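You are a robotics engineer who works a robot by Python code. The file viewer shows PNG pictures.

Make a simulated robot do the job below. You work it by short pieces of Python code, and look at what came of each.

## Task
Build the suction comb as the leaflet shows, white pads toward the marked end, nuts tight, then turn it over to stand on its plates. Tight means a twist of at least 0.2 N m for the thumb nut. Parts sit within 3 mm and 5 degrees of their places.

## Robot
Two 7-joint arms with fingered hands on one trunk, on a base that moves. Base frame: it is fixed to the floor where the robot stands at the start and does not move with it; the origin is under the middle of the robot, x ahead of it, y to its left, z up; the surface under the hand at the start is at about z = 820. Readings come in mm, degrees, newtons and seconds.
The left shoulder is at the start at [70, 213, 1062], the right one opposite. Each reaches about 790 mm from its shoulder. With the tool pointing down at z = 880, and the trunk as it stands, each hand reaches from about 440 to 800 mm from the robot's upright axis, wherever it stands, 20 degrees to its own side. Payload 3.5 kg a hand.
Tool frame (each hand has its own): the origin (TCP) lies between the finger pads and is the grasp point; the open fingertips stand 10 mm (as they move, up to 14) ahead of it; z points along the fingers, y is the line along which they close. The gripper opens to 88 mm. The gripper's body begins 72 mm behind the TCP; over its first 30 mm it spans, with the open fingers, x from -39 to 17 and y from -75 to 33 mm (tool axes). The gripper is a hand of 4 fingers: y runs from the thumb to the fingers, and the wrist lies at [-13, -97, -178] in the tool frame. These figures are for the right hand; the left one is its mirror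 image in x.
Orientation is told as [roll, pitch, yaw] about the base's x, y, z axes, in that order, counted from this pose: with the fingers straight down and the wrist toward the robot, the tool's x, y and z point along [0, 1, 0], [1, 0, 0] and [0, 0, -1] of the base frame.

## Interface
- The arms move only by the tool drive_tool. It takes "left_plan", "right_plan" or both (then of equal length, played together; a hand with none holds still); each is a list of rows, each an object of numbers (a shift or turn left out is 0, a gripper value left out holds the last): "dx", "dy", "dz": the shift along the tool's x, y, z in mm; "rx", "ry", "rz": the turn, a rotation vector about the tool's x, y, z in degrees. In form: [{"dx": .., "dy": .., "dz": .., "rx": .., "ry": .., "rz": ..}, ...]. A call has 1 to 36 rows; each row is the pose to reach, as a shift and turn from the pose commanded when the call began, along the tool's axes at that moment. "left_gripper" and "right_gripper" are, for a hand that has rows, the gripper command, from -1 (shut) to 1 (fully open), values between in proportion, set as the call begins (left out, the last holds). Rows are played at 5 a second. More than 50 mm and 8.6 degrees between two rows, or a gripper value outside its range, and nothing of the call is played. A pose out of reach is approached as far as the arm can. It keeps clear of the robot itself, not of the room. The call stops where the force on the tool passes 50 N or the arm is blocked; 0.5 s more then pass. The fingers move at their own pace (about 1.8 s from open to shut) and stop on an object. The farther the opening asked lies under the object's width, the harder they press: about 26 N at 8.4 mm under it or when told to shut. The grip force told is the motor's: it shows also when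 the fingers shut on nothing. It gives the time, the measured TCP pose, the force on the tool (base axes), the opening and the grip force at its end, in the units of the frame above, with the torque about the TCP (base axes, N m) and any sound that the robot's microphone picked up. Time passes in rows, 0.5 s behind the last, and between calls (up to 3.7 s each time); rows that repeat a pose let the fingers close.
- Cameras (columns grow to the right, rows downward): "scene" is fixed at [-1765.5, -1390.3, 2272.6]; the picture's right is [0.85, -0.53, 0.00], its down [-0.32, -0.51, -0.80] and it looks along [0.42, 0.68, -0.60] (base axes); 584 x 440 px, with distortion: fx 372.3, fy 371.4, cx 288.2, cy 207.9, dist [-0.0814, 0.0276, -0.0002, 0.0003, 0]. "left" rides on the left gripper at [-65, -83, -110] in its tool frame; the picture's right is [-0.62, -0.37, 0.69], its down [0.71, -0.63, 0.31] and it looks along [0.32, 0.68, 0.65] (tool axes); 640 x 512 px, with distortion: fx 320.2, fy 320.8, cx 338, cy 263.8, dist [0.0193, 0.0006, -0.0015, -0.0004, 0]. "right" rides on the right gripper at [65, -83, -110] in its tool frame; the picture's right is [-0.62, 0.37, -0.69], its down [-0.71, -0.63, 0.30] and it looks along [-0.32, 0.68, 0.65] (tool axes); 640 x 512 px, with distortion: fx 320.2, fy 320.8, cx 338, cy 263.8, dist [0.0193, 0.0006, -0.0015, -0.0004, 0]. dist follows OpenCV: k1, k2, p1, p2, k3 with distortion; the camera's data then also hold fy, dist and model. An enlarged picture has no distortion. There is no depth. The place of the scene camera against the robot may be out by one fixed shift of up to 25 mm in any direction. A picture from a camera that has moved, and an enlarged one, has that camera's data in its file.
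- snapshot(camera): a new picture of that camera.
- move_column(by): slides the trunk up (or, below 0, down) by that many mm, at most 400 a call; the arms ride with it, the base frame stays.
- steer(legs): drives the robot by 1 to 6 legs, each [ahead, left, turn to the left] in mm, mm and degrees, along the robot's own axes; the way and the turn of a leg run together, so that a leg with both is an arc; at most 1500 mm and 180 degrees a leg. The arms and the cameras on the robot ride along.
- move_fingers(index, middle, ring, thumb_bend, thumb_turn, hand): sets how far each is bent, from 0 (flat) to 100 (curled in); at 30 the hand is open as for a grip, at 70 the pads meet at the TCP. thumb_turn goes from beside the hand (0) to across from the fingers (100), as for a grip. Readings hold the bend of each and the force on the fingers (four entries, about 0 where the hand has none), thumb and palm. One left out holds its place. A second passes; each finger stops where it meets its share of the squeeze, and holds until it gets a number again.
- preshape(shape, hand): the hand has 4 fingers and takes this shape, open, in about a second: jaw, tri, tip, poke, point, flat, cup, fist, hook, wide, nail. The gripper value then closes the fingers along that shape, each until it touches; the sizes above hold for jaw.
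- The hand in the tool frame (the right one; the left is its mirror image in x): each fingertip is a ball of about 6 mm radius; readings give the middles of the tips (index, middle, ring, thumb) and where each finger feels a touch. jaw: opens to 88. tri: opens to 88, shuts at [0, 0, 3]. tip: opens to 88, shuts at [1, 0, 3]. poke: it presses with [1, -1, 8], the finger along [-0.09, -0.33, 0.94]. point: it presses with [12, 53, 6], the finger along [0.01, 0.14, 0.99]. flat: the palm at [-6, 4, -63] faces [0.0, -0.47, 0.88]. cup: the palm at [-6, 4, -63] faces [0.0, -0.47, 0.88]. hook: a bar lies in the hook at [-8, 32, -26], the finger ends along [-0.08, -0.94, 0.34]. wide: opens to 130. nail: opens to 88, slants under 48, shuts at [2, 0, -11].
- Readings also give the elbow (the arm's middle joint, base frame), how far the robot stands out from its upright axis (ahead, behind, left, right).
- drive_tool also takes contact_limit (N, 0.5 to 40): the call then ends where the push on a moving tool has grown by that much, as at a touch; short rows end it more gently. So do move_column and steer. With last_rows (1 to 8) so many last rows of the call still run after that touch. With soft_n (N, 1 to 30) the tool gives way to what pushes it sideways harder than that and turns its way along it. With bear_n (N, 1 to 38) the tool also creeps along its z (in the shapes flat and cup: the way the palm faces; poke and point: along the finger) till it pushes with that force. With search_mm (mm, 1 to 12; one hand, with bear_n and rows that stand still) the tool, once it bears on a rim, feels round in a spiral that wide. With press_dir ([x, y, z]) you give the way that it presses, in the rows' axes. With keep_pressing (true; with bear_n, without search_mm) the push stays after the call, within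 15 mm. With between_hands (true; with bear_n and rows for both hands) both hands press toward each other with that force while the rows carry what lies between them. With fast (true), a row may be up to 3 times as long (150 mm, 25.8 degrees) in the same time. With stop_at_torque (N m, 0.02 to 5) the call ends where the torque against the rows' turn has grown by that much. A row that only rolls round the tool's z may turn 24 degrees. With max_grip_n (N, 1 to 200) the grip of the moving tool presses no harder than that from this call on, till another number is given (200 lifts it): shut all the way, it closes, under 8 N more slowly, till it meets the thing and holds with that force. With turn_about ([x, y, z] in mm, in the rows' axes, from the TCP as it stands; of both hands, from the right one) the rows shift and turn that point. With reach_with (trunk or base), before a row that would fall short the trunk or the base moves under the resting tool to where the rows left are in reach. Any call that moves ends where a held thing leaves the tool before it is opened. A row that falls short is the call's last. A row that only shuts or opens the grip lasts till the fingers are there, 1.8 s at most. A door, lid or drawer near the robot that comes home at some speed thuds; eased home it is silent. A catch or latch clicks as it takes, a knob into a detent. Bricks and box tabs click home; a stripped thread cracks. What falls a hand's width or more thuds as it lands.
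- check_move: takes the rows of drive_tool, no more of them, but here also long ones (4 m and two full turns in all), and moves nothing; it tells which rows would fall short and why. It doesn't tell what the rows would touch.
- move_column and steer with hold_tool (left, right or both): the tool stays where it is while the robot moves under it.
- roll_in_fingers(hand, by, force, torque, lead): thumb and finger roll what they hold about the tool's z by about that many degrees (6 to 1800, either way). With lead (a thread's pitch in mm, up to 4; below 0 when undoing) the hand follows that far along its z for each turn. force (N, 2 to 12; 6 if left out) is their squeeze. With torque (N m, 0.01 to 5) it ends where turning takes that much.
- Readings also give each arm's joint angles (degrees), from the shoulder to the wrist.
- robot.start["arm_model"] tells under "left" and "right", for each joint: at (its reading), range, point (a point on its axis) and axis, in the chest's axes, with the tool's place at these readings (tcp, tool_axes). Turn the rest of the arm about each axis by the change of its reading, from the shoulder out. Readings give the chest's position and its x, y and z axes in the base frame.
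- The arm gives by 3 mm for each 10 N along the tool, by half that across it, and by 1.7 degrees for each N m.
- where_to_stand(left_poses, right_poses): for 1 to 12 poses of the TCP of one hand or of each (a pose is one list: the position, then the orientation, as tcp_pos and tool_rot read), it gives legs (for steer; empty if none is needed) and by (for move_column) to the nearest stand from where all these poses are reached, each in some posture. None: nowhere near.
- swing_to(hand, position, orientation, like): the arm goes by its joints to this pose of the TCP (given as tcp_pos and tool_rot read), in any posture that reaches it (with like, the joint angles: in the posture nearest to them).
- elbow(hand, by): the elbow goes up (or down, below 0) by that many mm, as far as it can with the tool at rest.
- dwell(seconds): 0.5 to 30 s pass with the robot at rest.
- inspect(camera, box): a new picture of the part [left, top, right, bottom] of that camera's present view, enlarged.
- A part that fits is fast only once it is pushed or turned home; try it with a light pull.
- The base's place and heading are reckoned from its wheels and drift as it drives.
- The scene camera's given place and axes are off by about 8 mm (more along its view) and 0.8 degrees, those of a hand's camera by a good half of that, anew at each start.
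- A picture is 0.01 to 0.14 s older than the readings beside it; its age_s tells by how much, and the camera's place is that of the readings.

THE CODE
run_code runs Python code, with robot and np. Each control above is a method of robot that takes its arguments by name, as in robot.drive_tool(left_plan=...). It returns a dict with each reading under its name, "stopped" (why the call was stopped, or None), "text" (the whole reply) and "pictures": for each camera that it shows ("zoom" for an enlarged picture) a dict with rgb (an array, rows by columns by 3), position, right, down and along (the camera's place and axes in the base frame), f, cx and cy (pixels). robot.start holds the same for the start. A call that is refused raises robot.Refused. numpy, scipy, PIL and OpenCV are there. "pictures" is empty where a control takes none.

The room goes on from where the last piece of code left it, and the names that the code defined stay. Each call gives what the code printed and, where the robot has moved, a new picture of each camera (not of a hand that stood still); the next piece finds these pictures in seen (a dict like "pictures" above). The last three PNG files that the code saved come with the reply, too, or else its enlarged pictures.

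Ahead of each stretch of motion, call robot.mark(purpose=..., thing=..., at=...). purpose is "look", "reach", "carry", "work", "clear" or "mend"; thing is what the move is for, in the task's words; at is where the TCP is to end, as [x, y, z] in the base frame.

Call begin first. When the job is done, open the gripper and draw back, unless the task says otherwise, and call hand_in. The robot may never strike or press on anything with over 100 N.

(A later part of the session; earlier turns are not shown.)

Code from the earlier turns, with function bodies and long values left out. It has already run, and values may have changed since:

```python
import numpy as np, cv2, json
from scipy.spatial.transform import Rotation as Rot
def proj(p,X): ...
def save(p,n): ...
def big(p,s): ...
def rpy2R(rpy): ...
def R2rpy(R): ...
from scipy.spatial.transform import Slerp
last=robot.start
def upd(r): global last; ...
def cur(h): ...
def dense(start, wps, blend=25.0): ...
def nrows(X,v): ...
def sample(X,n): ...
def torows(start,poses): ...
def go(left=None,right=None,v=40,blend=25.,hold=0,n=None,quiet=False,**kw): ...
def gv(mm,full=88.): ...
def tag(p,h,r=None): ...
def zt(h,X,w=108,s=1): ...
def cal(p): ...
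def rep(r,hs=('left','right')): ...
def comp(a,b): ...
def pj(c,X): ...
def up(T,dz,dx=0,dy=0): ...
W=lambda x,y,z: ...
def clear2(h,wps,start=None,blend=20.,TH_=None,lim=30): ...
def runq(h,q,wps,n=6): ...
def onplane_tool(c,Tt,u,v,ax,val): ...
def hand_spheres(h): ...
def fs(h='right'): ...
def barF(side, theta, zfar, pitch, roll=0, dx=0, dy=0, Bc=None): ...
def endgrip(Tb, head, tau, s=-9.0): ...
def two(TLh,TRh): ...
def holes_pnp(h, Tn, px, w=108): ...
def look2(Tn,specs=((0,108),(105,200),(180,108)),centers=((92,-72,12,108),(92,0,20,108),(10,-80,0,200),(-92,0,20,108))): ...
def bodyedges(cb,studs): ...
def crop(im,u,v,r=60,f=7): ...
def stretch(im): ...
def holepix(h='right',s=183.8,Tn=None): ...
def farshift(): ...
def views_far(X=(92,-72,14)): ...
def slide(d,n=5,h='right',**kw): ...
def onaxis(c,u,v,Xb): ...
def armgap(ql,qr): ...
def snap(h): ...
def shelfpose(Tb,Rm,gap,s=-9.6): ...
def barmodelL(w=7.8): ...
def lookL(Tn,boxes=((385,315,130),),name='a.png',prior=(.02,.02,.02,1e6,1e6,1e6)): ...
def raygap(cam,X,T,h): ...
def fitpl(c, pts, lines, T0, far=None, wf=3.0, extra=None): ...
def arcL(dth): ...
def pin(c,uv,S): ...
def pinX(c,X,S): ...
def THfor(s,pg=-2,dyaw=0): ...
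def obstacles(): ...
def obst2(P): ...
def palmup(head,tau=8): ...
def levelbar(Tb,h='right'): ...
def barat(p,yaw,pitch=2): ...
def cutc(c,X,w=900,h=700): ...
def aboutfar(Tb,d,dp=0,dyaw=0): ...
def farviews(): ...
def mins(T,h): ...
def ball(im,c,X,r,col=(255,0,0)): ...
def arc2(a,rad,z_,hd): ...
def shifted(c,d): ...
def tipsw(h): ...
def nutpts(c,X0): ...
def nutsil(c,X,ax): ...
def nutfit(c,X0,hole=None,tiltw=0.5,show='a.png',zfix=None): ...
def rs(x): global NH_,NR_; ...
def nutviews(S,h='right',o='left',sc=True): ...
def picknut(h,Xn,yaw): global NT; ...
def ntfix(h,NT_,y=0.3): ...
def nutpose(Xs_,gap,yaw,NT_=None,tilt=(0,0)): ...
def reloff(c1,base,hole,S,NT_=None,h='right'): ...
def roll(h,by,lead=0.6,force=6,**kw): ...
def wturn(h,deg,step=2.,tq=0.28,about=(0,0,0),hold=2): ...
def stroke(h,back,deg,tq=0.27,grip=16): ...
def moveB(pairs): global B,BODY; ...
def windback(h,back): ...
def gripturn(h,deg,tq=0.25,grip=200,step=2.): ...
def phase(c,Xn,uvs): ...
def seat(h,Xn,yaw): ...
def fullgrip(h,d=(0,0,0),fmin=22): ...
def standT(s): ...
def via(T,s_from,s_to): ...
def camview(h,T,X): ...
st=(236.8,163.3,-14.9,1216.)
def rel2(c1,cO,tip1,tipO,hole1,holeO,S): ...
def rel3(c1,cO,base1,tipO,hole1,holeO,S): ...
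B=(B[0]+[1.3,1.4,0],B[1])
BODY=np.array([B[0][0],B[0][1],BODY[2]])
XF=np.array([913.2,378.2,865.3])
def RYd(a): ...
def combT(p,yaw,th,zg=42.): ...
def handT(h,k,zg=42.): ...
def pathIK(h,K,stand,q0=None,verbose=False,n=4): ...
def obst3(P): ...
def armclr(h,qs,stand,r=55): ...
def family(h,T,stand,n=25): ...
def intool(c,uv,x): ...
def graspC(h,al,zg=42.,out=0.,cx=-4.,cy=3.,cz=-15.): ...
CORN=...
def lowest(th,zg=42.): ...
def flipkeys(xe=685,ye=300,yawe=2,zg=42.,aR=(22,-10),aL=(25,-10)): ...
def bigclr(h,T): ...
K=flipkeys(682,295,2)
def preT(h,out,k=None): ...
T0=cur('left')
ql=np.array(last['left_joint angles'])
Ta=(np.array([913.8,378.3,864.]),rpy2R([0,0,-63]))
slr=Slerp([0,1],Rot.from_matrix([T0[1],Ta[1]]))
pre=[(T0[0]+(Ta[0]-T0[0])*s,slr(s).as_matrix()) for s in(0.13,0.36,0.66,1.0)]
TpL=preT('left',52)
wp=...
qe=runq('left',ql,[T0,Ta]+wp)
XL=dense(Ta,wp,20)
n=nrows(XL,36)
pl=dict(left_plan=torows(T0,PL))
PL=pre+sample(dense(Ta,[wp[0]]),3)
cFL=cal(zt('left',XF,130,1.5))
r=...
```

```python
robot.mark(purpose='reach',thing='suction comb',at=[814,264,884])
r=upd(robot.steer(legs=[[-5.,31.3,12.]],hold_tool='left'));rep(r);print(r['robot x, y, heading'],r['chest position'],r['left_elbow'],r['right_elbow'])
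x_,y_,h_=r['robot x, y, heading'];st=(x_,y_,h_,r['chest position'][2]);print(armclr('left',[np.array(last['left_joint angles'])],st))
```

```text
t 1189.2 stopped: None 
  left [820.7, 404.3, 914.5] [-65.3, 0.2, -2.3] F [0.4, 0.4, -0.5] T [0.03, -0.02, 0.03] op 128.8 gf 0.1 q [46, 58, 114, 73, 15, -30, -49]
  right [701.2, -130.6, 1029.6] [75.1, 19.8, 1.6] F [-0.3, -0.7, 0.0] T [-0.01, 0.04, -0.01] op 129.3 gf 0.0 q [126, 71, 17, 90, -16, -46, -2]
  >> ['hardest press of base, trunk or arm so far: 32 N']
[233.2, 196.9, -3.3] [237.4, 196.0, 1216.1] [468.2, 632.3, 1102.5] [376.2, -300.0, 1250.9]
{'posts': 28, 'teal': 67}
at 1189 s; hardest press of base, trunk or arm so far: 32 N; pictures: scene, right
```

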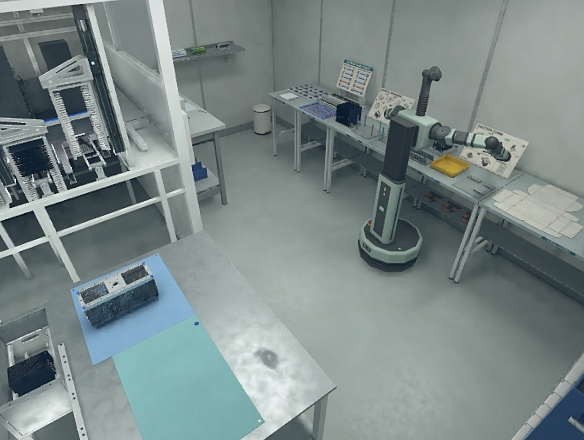

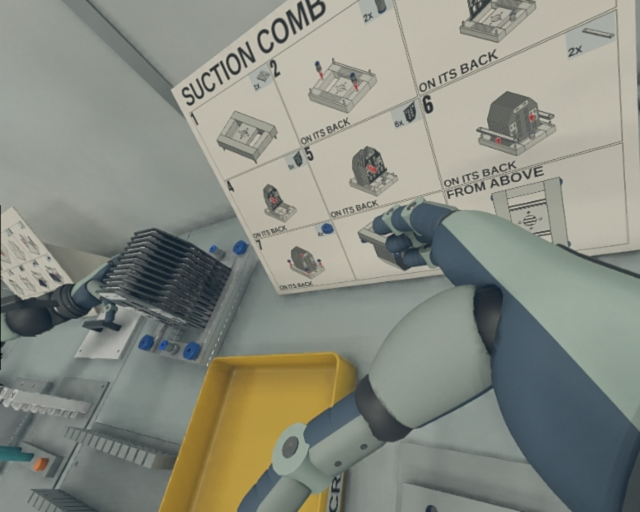

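```python
st=(235.3,196.4,-3.3,1216.)
zA=big(cal(zt('right',W(0,0,40),190)),1.8);im=np.ascontiguousarray(zA['rgb']).copy()
NUTS=[(-91.9,71.9),(91.9,71.9),(-91.9,-71.9),(91.9,-71.9)]
for p in NUTS+[(-91.9,0),(91.9,0)]:
    u,v=pj(zA,np.array([W(*p,21.1 if p[1] else 25)]))[0][0];cv2.circle(im,(int(u),int(v)),2,(255,0,0),-1);print(p,round(u),round(v))
save(im,'a.png')
sL=cal(tag(snap('left'),'left'));save(big(sL,1.6),'b.png')
for p in NUTS+[(-91.9,0),(91.9,0)]: print(p,proj(sL,W(*p,21.1 if p[1] else 25)).round(1))
```

```text
(-91.9, 71.9) 331 793
(91.9, 71.9) 621 253
(-91.9, -71.9) 604 840
(91.9, -71.9) 897 214
(-91.9, 0) 444 809
(91.9, 0) 740 228
(-91.9, 71.9) [457.1 572.9]
(91.9, 71.9) [310.1 265.8]
(-91.9, -71.9) [637.1 460.2]
(91.9, -71.9) [446.3 261.2]
(-91.9, 0) [570.7 501.7]
(91.9, 0) [387.5 259.8]
at 1189 s; hardest press of base, trunk or arm so far: 32 N; pictures: a.png, b.png
```

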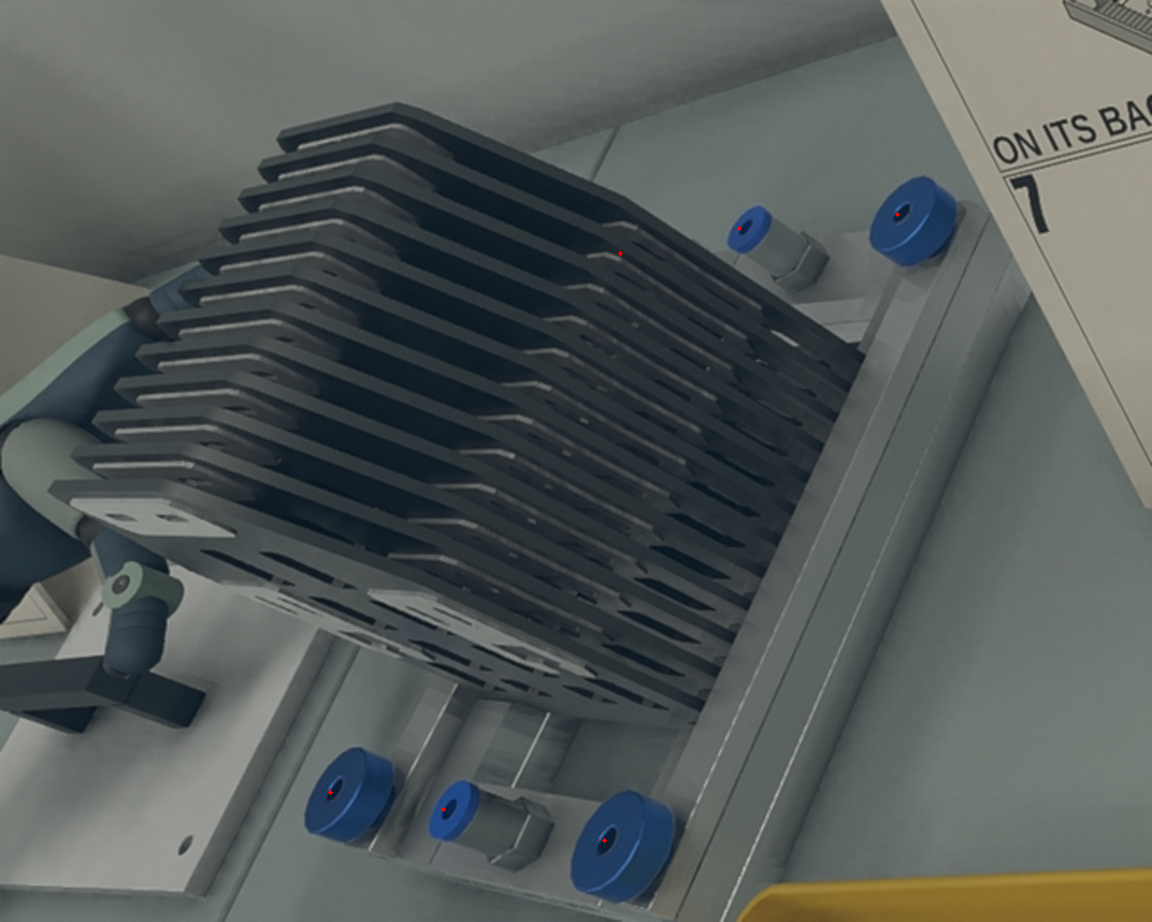

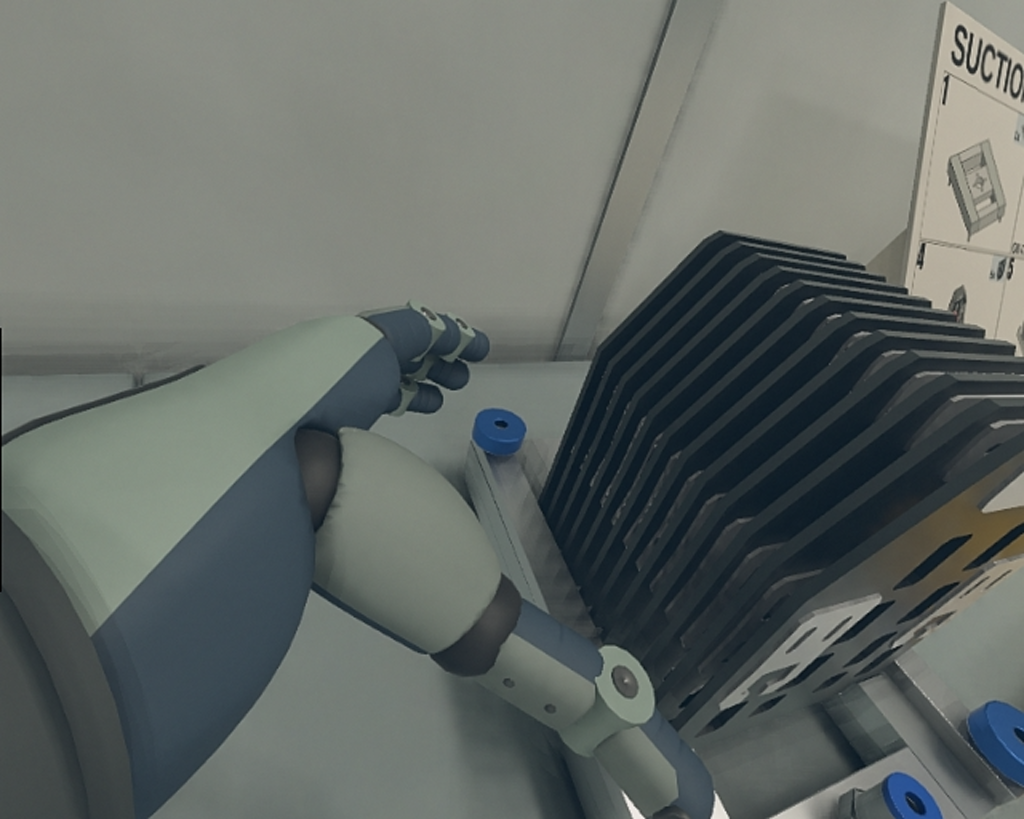

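```python
_hs_old=hand_spheres
def hand_spheres(h):
    s=1 if h=='right' else -1;S=[]
    for x in(5,-9,-23): S+=[((x*s,70.5,-11.5),6.5),((x*s,63.4,-23.3),7.5),((x*s,55,-40),8),((x*s,33,-59),10)]
    S+=[((0,-71,-12.5),7),((0,-63,-17),7.5),((0,-54.3,-22.2),8.5),((0,-47,-33),9),((0,-39,-45),12),((0,-25,-58),20)]
    Sp,Sr=_hs_old(h);return np.vstack([np.array([x[0] for x in S],float),Sp[18:]]),np.r_[[x[1] for x in S],Sr[18:]]
obst2=obst3
B=(B[0]+[0.3,-0.8,0],B[1]);BODY=np.array([B[0][0],B[0][1],BODY[2]]);K=flipkeys(682,295,2)
TpR=preT('right',50);qr=np.array(last['right_joint angles']);ql=np.array(last['left_joint angles'])
wpR=[(np.array([765,100,975.]),rpy2R([70,6,0])),(TpR[0]+[-8,-14,22],TpR[1]),TpR]
qe=runq('right',qr,[cur('right')]+wpR+[handT('right',K[0])]);print(clear2('right',wpR,lim=50));print(mins(handT('right',K[0]),'right'),mins(handT('left',K[0]),'left'))
def unwrap_rows(start,poses):
    rows=torows(start,poses);prev=np.zeros(3)
    for r_ in rows:
        w=np.array([r_['rx'],r_['ry'],r_['rz']]);n=np.linalg.norm(w)
        if n>1:
            w2=w*(n-360)/n
            if np.linalg.norm(w2-prev)<np.linalg.norm(w-prev): w=w2
        r_['rx'],r_['ry'],r_['rz']=map(float,w);prev=w
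    return rows
def kinterp(K,n):
    out=[]
    for a,b in zip(K[:-1],K[1:]):
        for s in np.arange(1,n+1)/n: out.append({k:a[k]+(b[k]-a[k])*s for k in a})
    return out
KK=[K[0]]+kinterp(K,3)
pR=wpR+[handT('right',k) for k in KK];pL=[cur('left')]*2+[preT('left',50)]+[handT('left',k) for k in KK]
print(robot.check_move(left_plan=unwrap_rows(cur('left'),pL),right_plan=unwrap_rows(cur('right'),pR))['text'])
```

```text
[765. 100. 975.] [70.  6. -0.] [ 96  43  40  98 -26  -3 -10] 43 45 0.0
   [805. 203. 925.] [68.  0. -2.] [ 82  24  49  82 -28   8 -13] 19 47 0.0
   [813. 217. 903.] [68.  0. -2.] [ 77  21  52  75 -27   6 -14] 7 44 0.0
   [814. 263. 884.] [68.  0. -2.] [ 71  14  58  68 -24   7 -16] 8 37 0.0
{('hand', 'leaflet'): (np.float64(11.3), 0.82, 8), ('hand', 'stack'): (np.float64(35.2), 1.0, 0), ('hand', 'tray'): (np.float64(39.3), 1.0, 20), ('hand', 'body'): (np.float64(40.8), 1.0, 8)}
{'tray': 23, 'posts': 305, 'table': 41, 'rackbase': 127, 'body': 9, 'stack': -3, 'leaflet': 50, 'wplate': 280, 'teal': 428, 'handle': 334} {'tray': 184, 'posts': 55, 'table': 41, 'rackbase': 123, 'body': 9, 'stack': -3, 'leaflet': 221, 'wplate': 70, 'teal': 182, 'handle': 60}
every row is in reach
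left fingertips at the last pose, as now bent (base frame): [[613.0, 353.0, 905.0], [612.0, 350.0, 918.0], [612.0, 350.0, 933.0], [755.0, 359.0, 910.0]]
right fingertips at the last pose, as now bent (base frame): [[618.0, 231.0, 905.0], [617.0, 235.0, 919.0], [617.0, 234.0, 933.0], [759.0, 236.0, 911.0]]
at 1189 s; hardest press of base, trunk or arm so far: 32 N; pictures: scene
```

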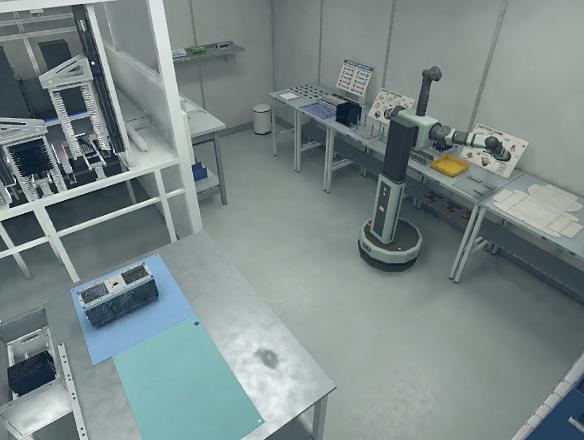

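```python
wpR=[(np.array([752,110,975.]),rpy2R([70,6,0])),(np.array([785,203,930.]),TpR[1]),TpR]
print(clear2('right',wpR,lim=50))
robot.mark(purpose='reach',thing='suction comb',at=[814,263,884])
r=go(right=wpR,v=34,blend=18,hold=1);print(last['right_elbow'],armclr('right',[np.array(last['right_joint angles'])],st))
if not r['stopped']:
    r=upd(robot.elbow(hand='left',by=55));rep(r,['left']);print(last['left_elbow'],armclr('left',[np.array(last['left_joint angles'])],st))
```

```text
{('hand', 'leaflet'): (np.float64(18.0), 1.0, 11), ('hand', 'stack'): (np.float64(35.2), 1.0, 0), ('hand', 'tray'): (np.float64(39.3), 1.0, 20), ('hand', 'body'): (np.float64(40.8), 1.0, 8)}
t 1193.4 stopped: None 
  right [814.1, 215.6, 903.2] [67.9, 0.2, -2.3] F [-0.2, -0.4, 0.6] T [-0.03, 0.02, -0.01] op 129.3 gf 0.1 q [81, 18, 42, 76, -33, 9, -8]
  >> ['hardest press of base, trunk or arm so far: 32 N']
[566.2, -107.9, 1152.8] {'tray': 66}
t 1195.0 stopped: None 
  left [821.7, 405.9, 914.5] [-65.4, 0.2, -2.2] F [0.4, 0.5, 0.6] T [-0.04, 0.03, -0.01] op 128.8 gf 0.0 q [72, 58, 66, 74, -19, -30, -26]
  >> ['hardest press of base, trunk or arm so far: 32 N']
[496.0, 627.8, 1150.8] {'posts': 43}
at 1195 s; hardest press of base, trunk or arm so far: 32 N; pictures: scene, right
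```

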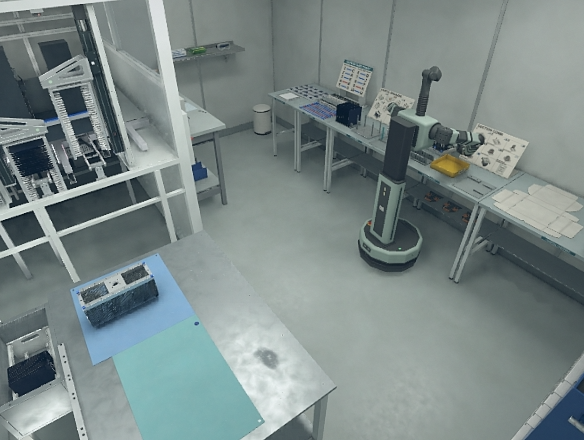

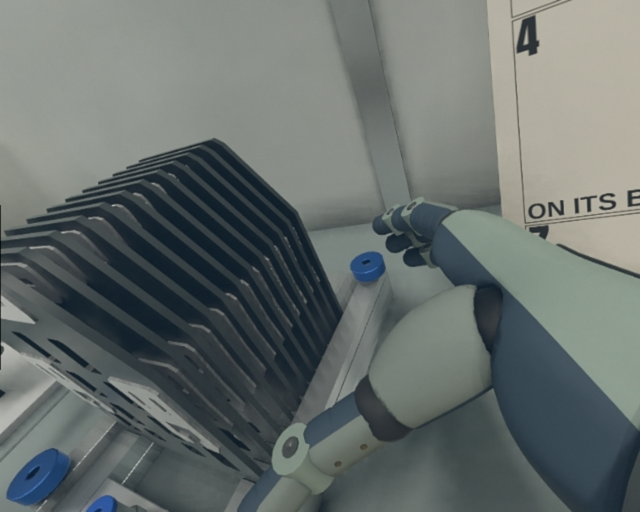

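```python
def overlay(h,Bc=None,s=1.8,w=None,ctr=None):
    Bc=Bc or B;c=cal(tag(snap(h),h)) if w is None else cal(zt(h,ctr,w));im=np.ascontiguousarray(big(c,s)['rgb']).copy();cb=big(c,s)
    Wc=lambda p:Bc[0]+Bc[1]@np.array(p,float)
    pts=[(x,y,21.1) for x,y in NUTS]+[(-91.9,0,25),(91.9,0,25)]
    for sx in(-54.3,54.3):
        for sy in(-1,1):
            pts+=[(sx,sy*62.5,z) for z in(7.3,25,42,60,89)]+[(sx,sy*32.5,137)]
    for p in pts:
        if (Wc(p)-cb['position'])@cb['along']>20:
            u,v=proj(cb,Wc(p))
            if abs(u)<5000 and abs(v)<5000: cv2.circle(im,(int(round(u)),int(round(v))),2,(255,0,0),-1)
    return im,cb
imL,cbL=overlay('left');imR,cbR=overlay('right');save(imL,'a.png');save(imR,'b.png')
```

```text
at 1195 s; hardest press of base, trunk or arm so far: 32 N; pictures: a.png, b.png
```

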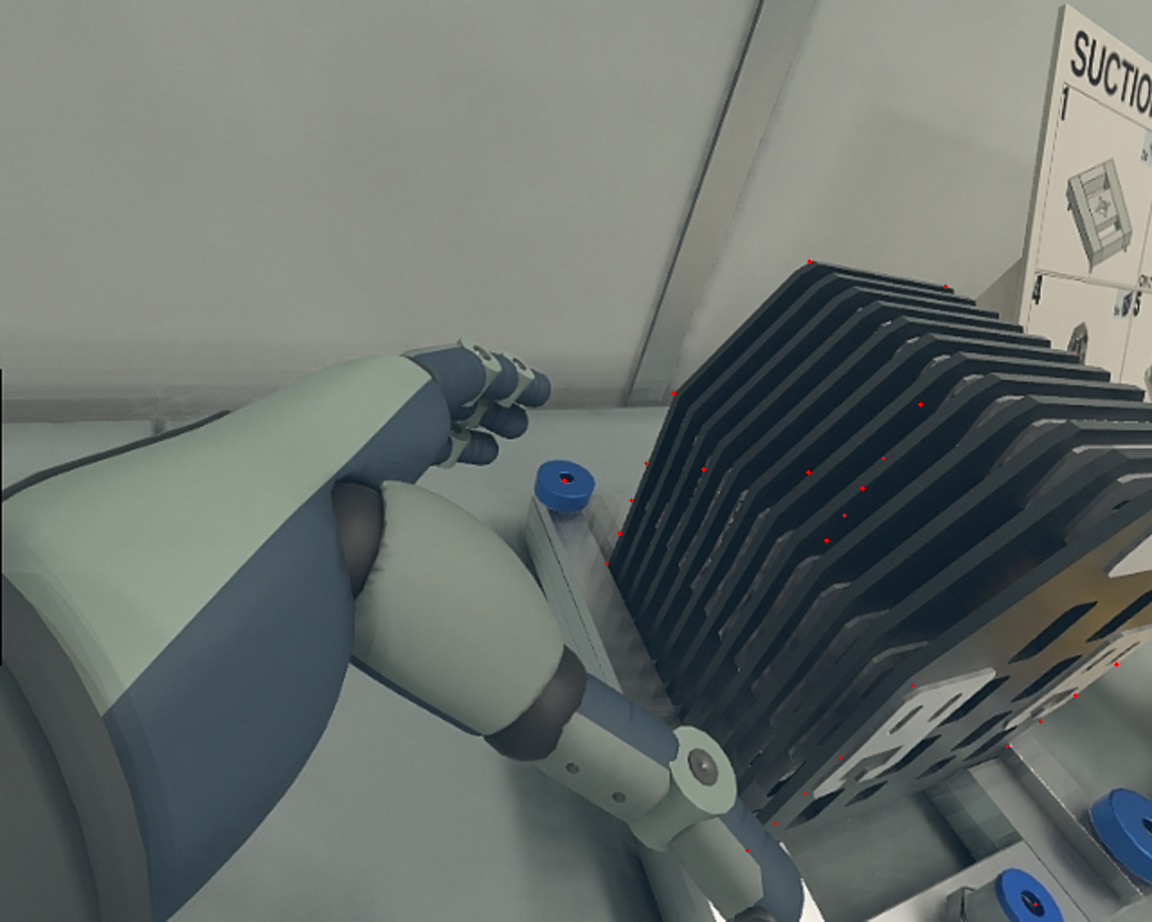

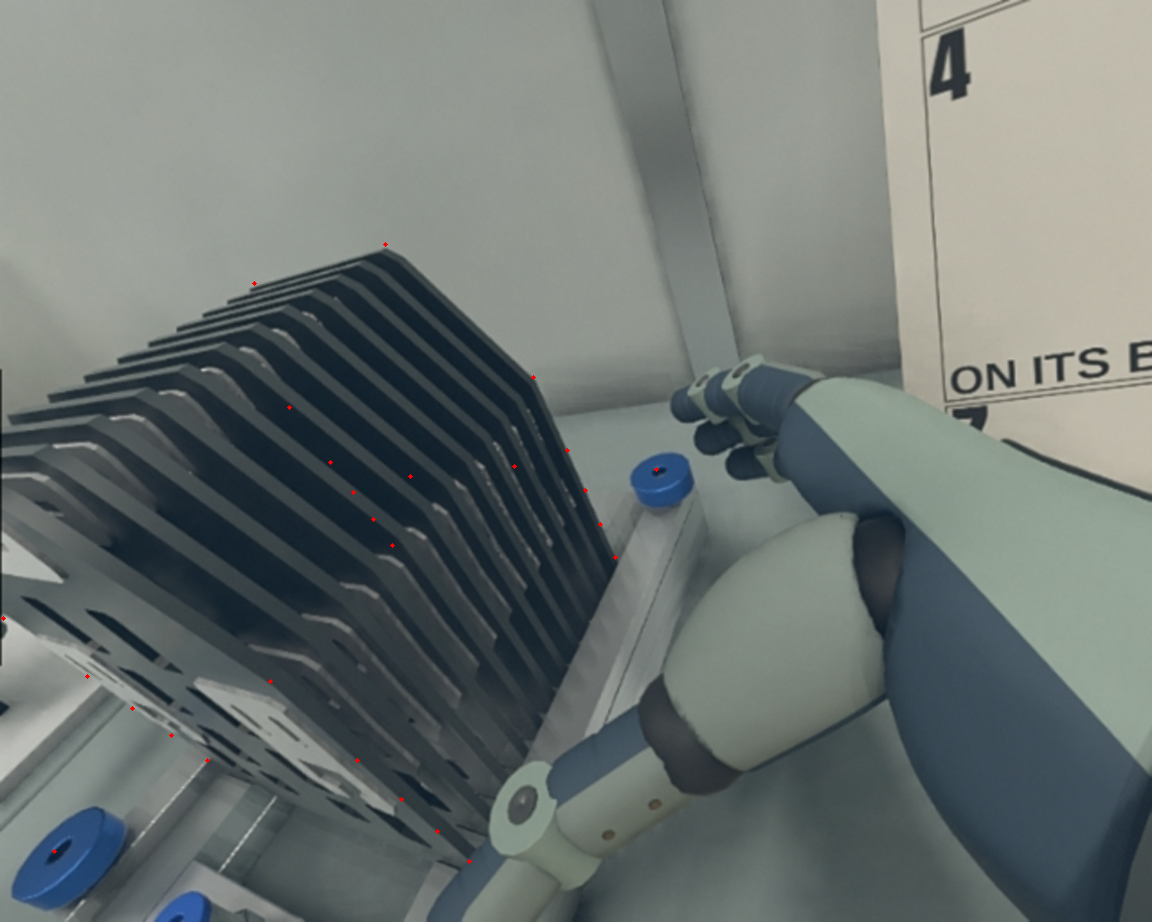

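```python
def sideT(h,gap,k=None):
    k=k or K[0];C=combT(k['p'],k['yaw'],k['th']);T=comp(C,graspC(h,k[h],cy=3.5));s=-1 if h=='right' else 1
    return (T[0]+C[1]@[0,s*gap,0],T[1])
wl=[preT('left',28),sideT('left',7)];wr=[preT('right',28),sideT('right',7)]
print(clear2('left',wl,lim=25,blend=10),clear2('right',wr,lim=25,blend=10))
robot.mark(purpose='reach',thing='suction comb',at=[814,263,884])
r=go(left=wl,right=wr,v=12,blend=10,hold=1);print(last['left_elbow'],armclr('left',[np.array(last['left_joint angles'])],st),armclr('right',[np.array(last['right_joint angles'])],st))
imL,cbL=overlay('left');imR,cbR=overlay('right');save(imL,'a.png');save(imR,'b.png')
```

```text
{('hand', 'stack'): (np.float64(3.7), 0.98, 14), ('hand', 'body'): (np.float64(9.2), 0.98, 8)} {('hand', 'leaflet'): (np.float64(15.1), 0.0, 11), ('hand', 'stack'): (np.float64(4.0), 0.98, 14), ('hand', 'body'): (np.float64(9.0), 0.98, 8), ('hand', 'tray'): (np.float64(23.1), 0.98, 21)}
t 1197.4 stopped: None 
  left [817.9, 362.8, 883.1] [-65.0, 0.0, -2.2] F [0.5, 0.3, 0.5] T [-0.01, -0.01, 0.04] op 128.8 gf 0.1 q [68, 52, 65, 74, -21, -23, -27]
  right [810.9, 256.9, 888.3] [68.0, -0.4, -2.3] F [0.0, 0.8, 0.5] T [-0.03, -0.01, -0.03] op 129.3 gf 0.0 q [77, 13, 45, 71, -31, 12, -8]
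  >> ['hardest press of base, trunk or arm so far: 32 N']
[510.5, 612.6, 1131.2] {'posts': 21} {'tray': 51}
at 1197 s; hardest press of base, trunk or arm so far: 32 N; pictures: scene, right, left, a.png, b.png
```

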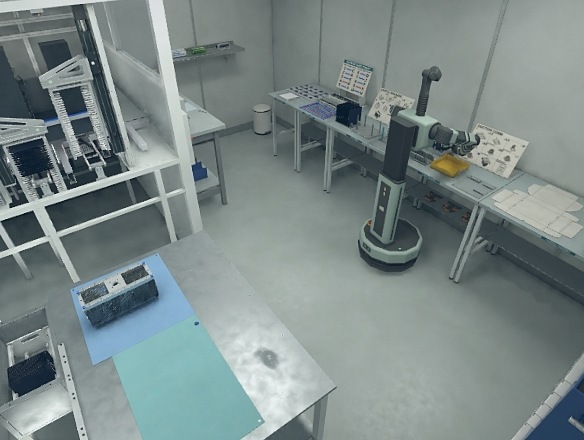

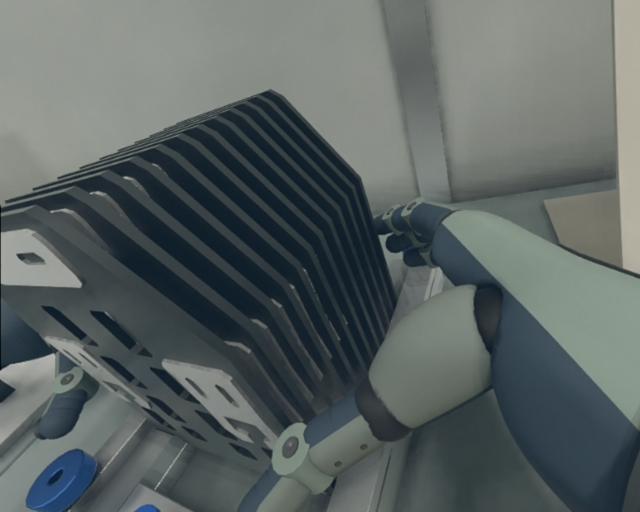

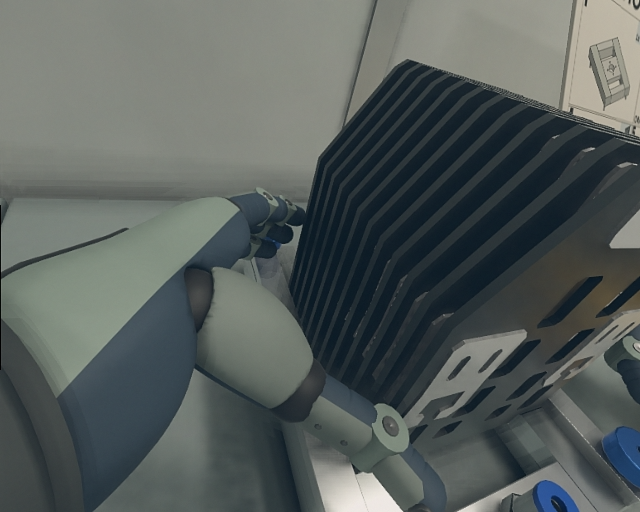

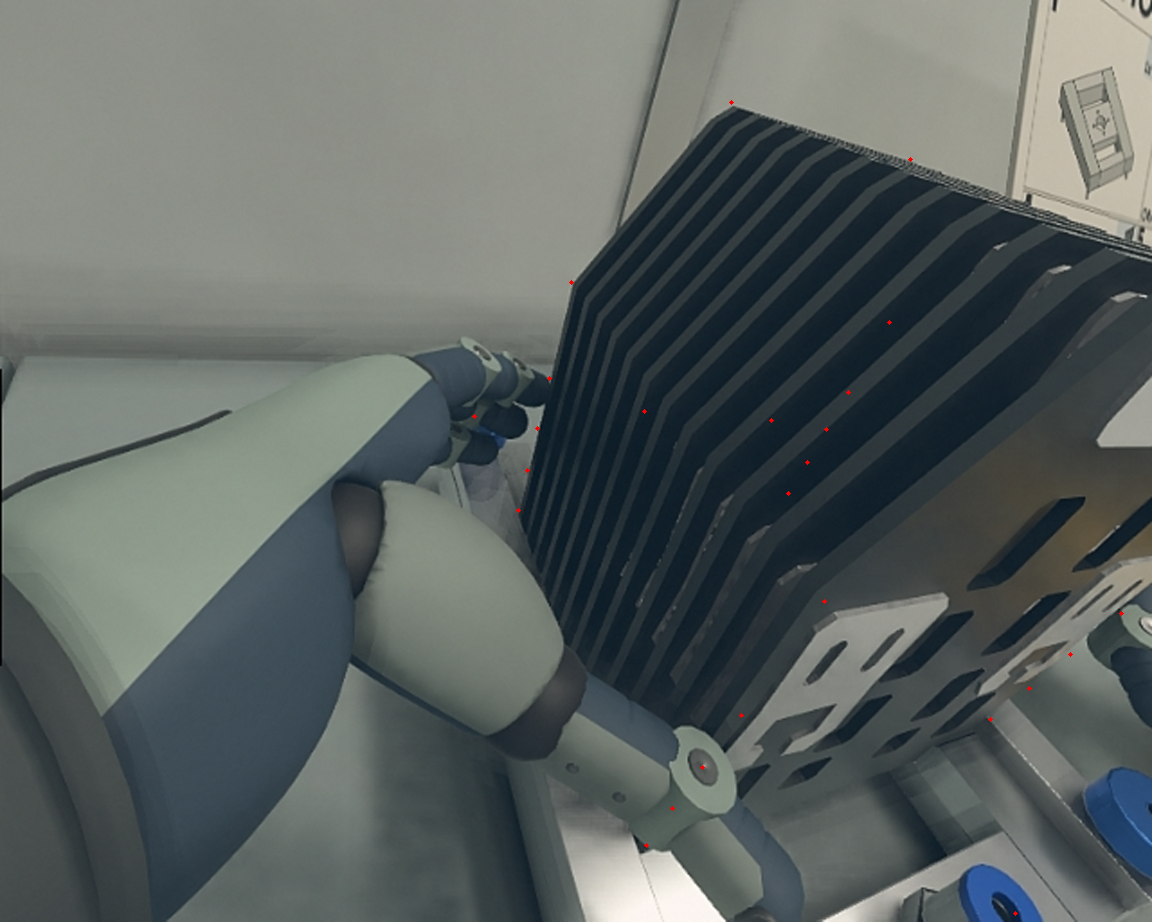

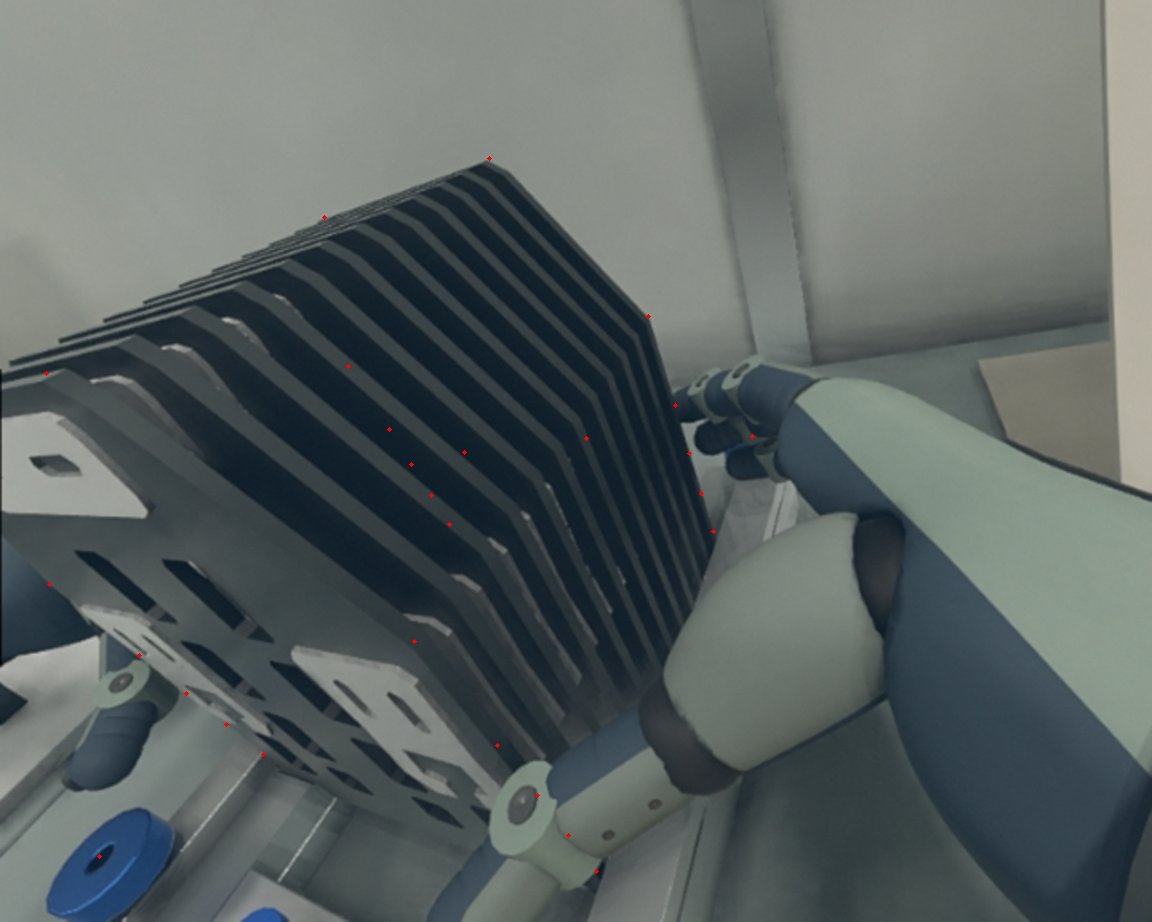

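```python
def rowsW(h,ds):
    R=cur(h)[1];return [dict(zip(('dx','dy','dz'),map(float,R.T@np.array(d,float)))) for d in ds]
refL=cal(zt('left',W(-30,30,120),150));refR=cal(zt('right',W(-30,-30,120),150))
robot.mark(purpose='carry',thing='suction comb',at=[690,247,908])
r=upd(robot.drive_tool(left_plan=rowsW('left',[(0,0,0.5)]*8),right_plan=rowsW('right',[(1,0,-1.5),(1.8,0,-2.8)]+[(1.8,0,-2.8)]*6),bear_n=8,between_hands=True));rep(r);fs('left');fs('right')
print(last['left_touch'] if 'left_touch' in last else None,last.get('right_touch'))
a=big(cal(zt('right',W(-62,65,45),130)),1.5);b=big(cal(zt('left',W(-62,-65,45),130)),1.5);save(a,'a.png');save(b,'b.png')
```

```text
t 1199.5 stopped: None 
  left [815.9, 352.7, 884.9] [-64.9, -0.1, -2.5] F [-2.0, 6.8, 0.0] T [-0.07, -0.01, -0.22] op 129.5 gf 0.0 q [69, 52, 65, 74, -21, -22, -27]
  right [813.1, 265.5, 886.5] [68.0, -0.3, -1.7] F [-3.7, -7.9, 0.9] T [0.07, 0.01, 0.33] op 129.3 gf 0.0 q [76, 11, 46, 69, -30, 11, -8]
  >> ['hardest press of base, trunk or arm so far: 32 N']
  t 1199.5 [13.0, 15.0, 12.0, 0.0, 100.0] [[-5.0, 70.1, -11.6], [9.1, 72.1, -11.3], [22.5, 71.6, -14.4], [0.1, -71.4, -13.3]] 129.5 0.0 [0.2, 0.0, 0.0, 0.0, 6.1, 0.1]
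  t 1199.5 [13.0, 15.0, 12.0, 0.0, 100.0] [[4.9, 71.0, -12.2], [-9.1, 71.2, -11.3], [-22.9, 70.9, -13.9], [0.4, -71.6, -12.7]] 129.3 0.0 [0.2, 0.0, 0.0, 0.1, 7.2, 0.1]
[[-8.4, 59.0, -25.4], None, None, [-0.4, -49.3, -22.5]] [None, None, None, [1.2, -50.1, -20.9]]
at 1200 s; hardest press of base, trunk or arm so far: 32 N; pictures: scene, right, left, a.png, b.png
```

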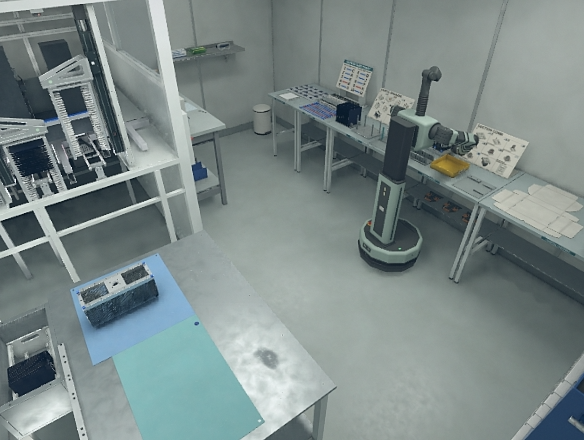

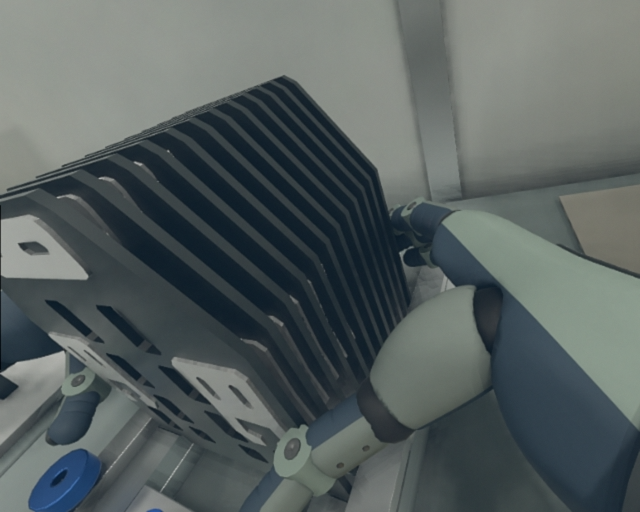

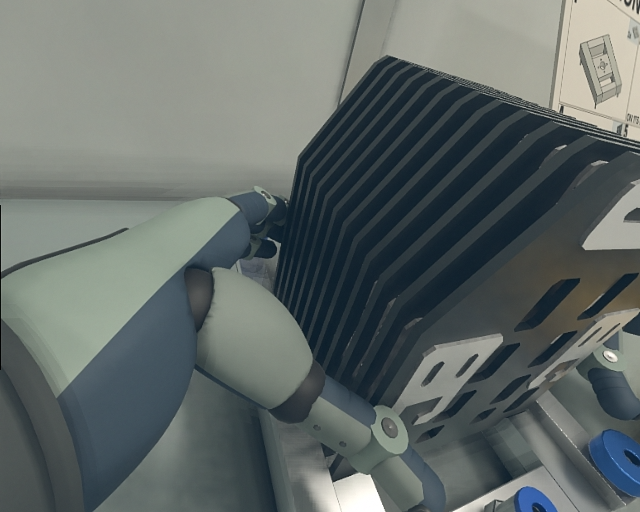

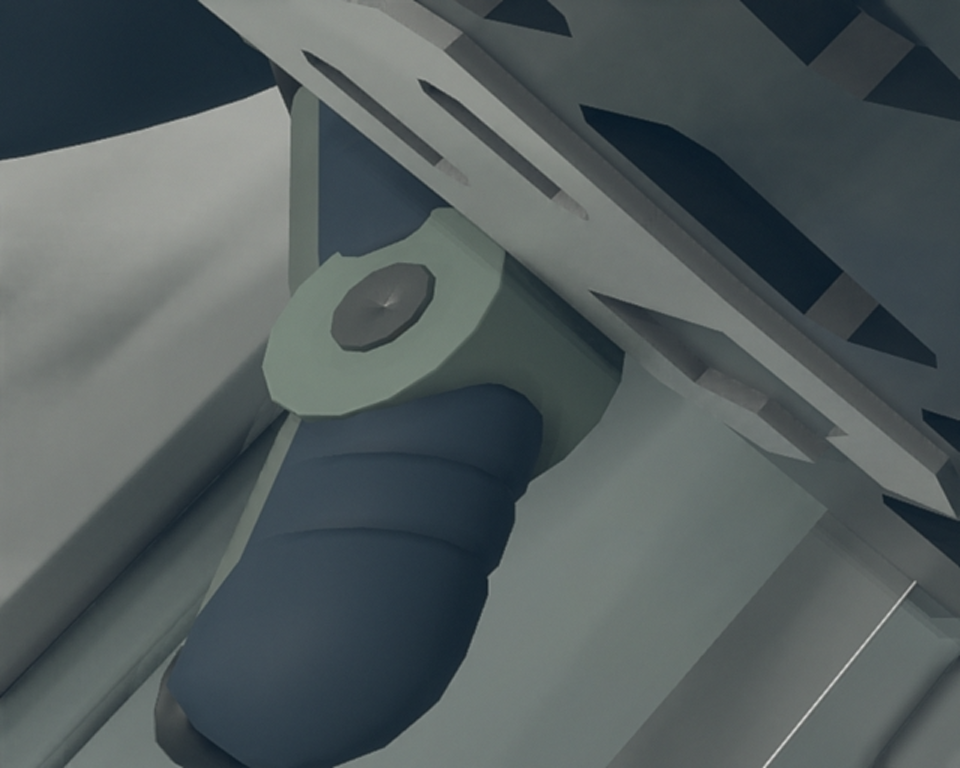

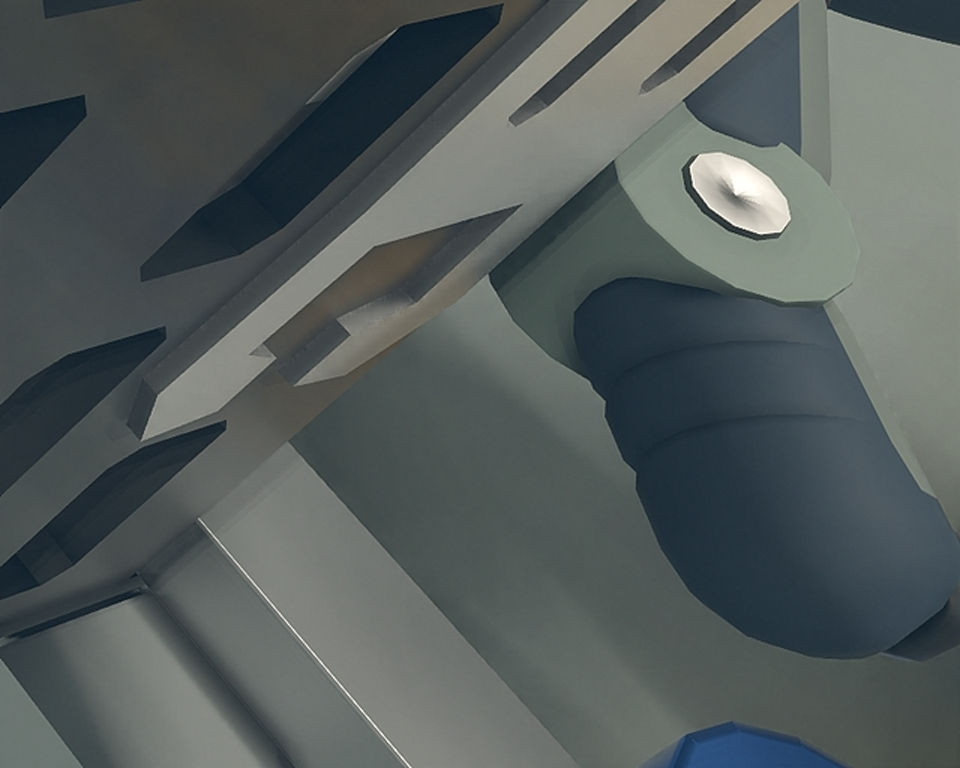

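```python
ref1=big(cal(zt('left',W(0,40,130),330)),1.7)
r=upd(robot.drive_tool(left_plan=[{}]*10 if False else [dict(dx=0)]*10,right_plan=[dict(dx=0)]*10,left_gripper=-1,right_gripper=-1,max_grip_n=10,bear_n=12,between_hands=True));rep(r);fs('left');fs('right')
print(last.get('left_touch'),last.get('right_touch'))
now1=big(cal(zt('left',W(0,40,130),330)),1.7);save(ref1,'a.png');save(now1,'b.png')
```

```text
t 1206.5 stopped: None 
  left [816.8, 352.1, 885.7] [-64.9, -0.1, -2.3] F [-0.7, 6.9, 1.3] T [-0.02, 0.0, -0.07] op 123.6 gf 5.0 q [69, 52, 65, 75, -21, -22, -27]
  right [813.6, 265.6, 886.9] [68.0, -0.3, -2.1] F [-3.8, -8.3, 1.6] T [-0.03, 0.03, 0.22] op 122.5 gf 4.5 q [77, 11, 46, 69, -30, 11, -8]
  >> ['hardest press of base, trunk or arm so far: 32 N']
  t 1206.5 [14.0, 21.0, 20.0, 0.0, 100.0] [[-5.0, 70.1, -11.6], [9.1, 63.4, -5.0], [23.0, 62.2, -6.7], [2.3, -70.0, -12.5]] 123.6 5.0 [1.2, 1.7, 2.7, 0.1, 8.2, 0.0]
  t 1206.5 [16.0, 22.0, 20.0, 0.0, 100.0] [[4.1, 68.4, -9.7], [-8.4, 62.1, -3.6], [-23.2, 62.7, -7.0], [-0.5, -70.9, -11.9]] 122.5 4.5 [1.6, 1.6, 1.0, 0.0, 9.4, 0.1]
[[-7.3, 59.1, -23.8], [9.3, 59.0, -5.0], [23.4, 59.1, -10.7], [1.3, -49.6, -21.7]] [[7.4, 58.0, -23.7], [-9.1, 58.2, -3.8], [-22.6, 56.7, -11.2], [0.2, -49.6, -20.2]]
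at 1208 s; hardest press of base, trunk or arm so far: 32 N; pictures: scene, right, left, a.png, b.png
```

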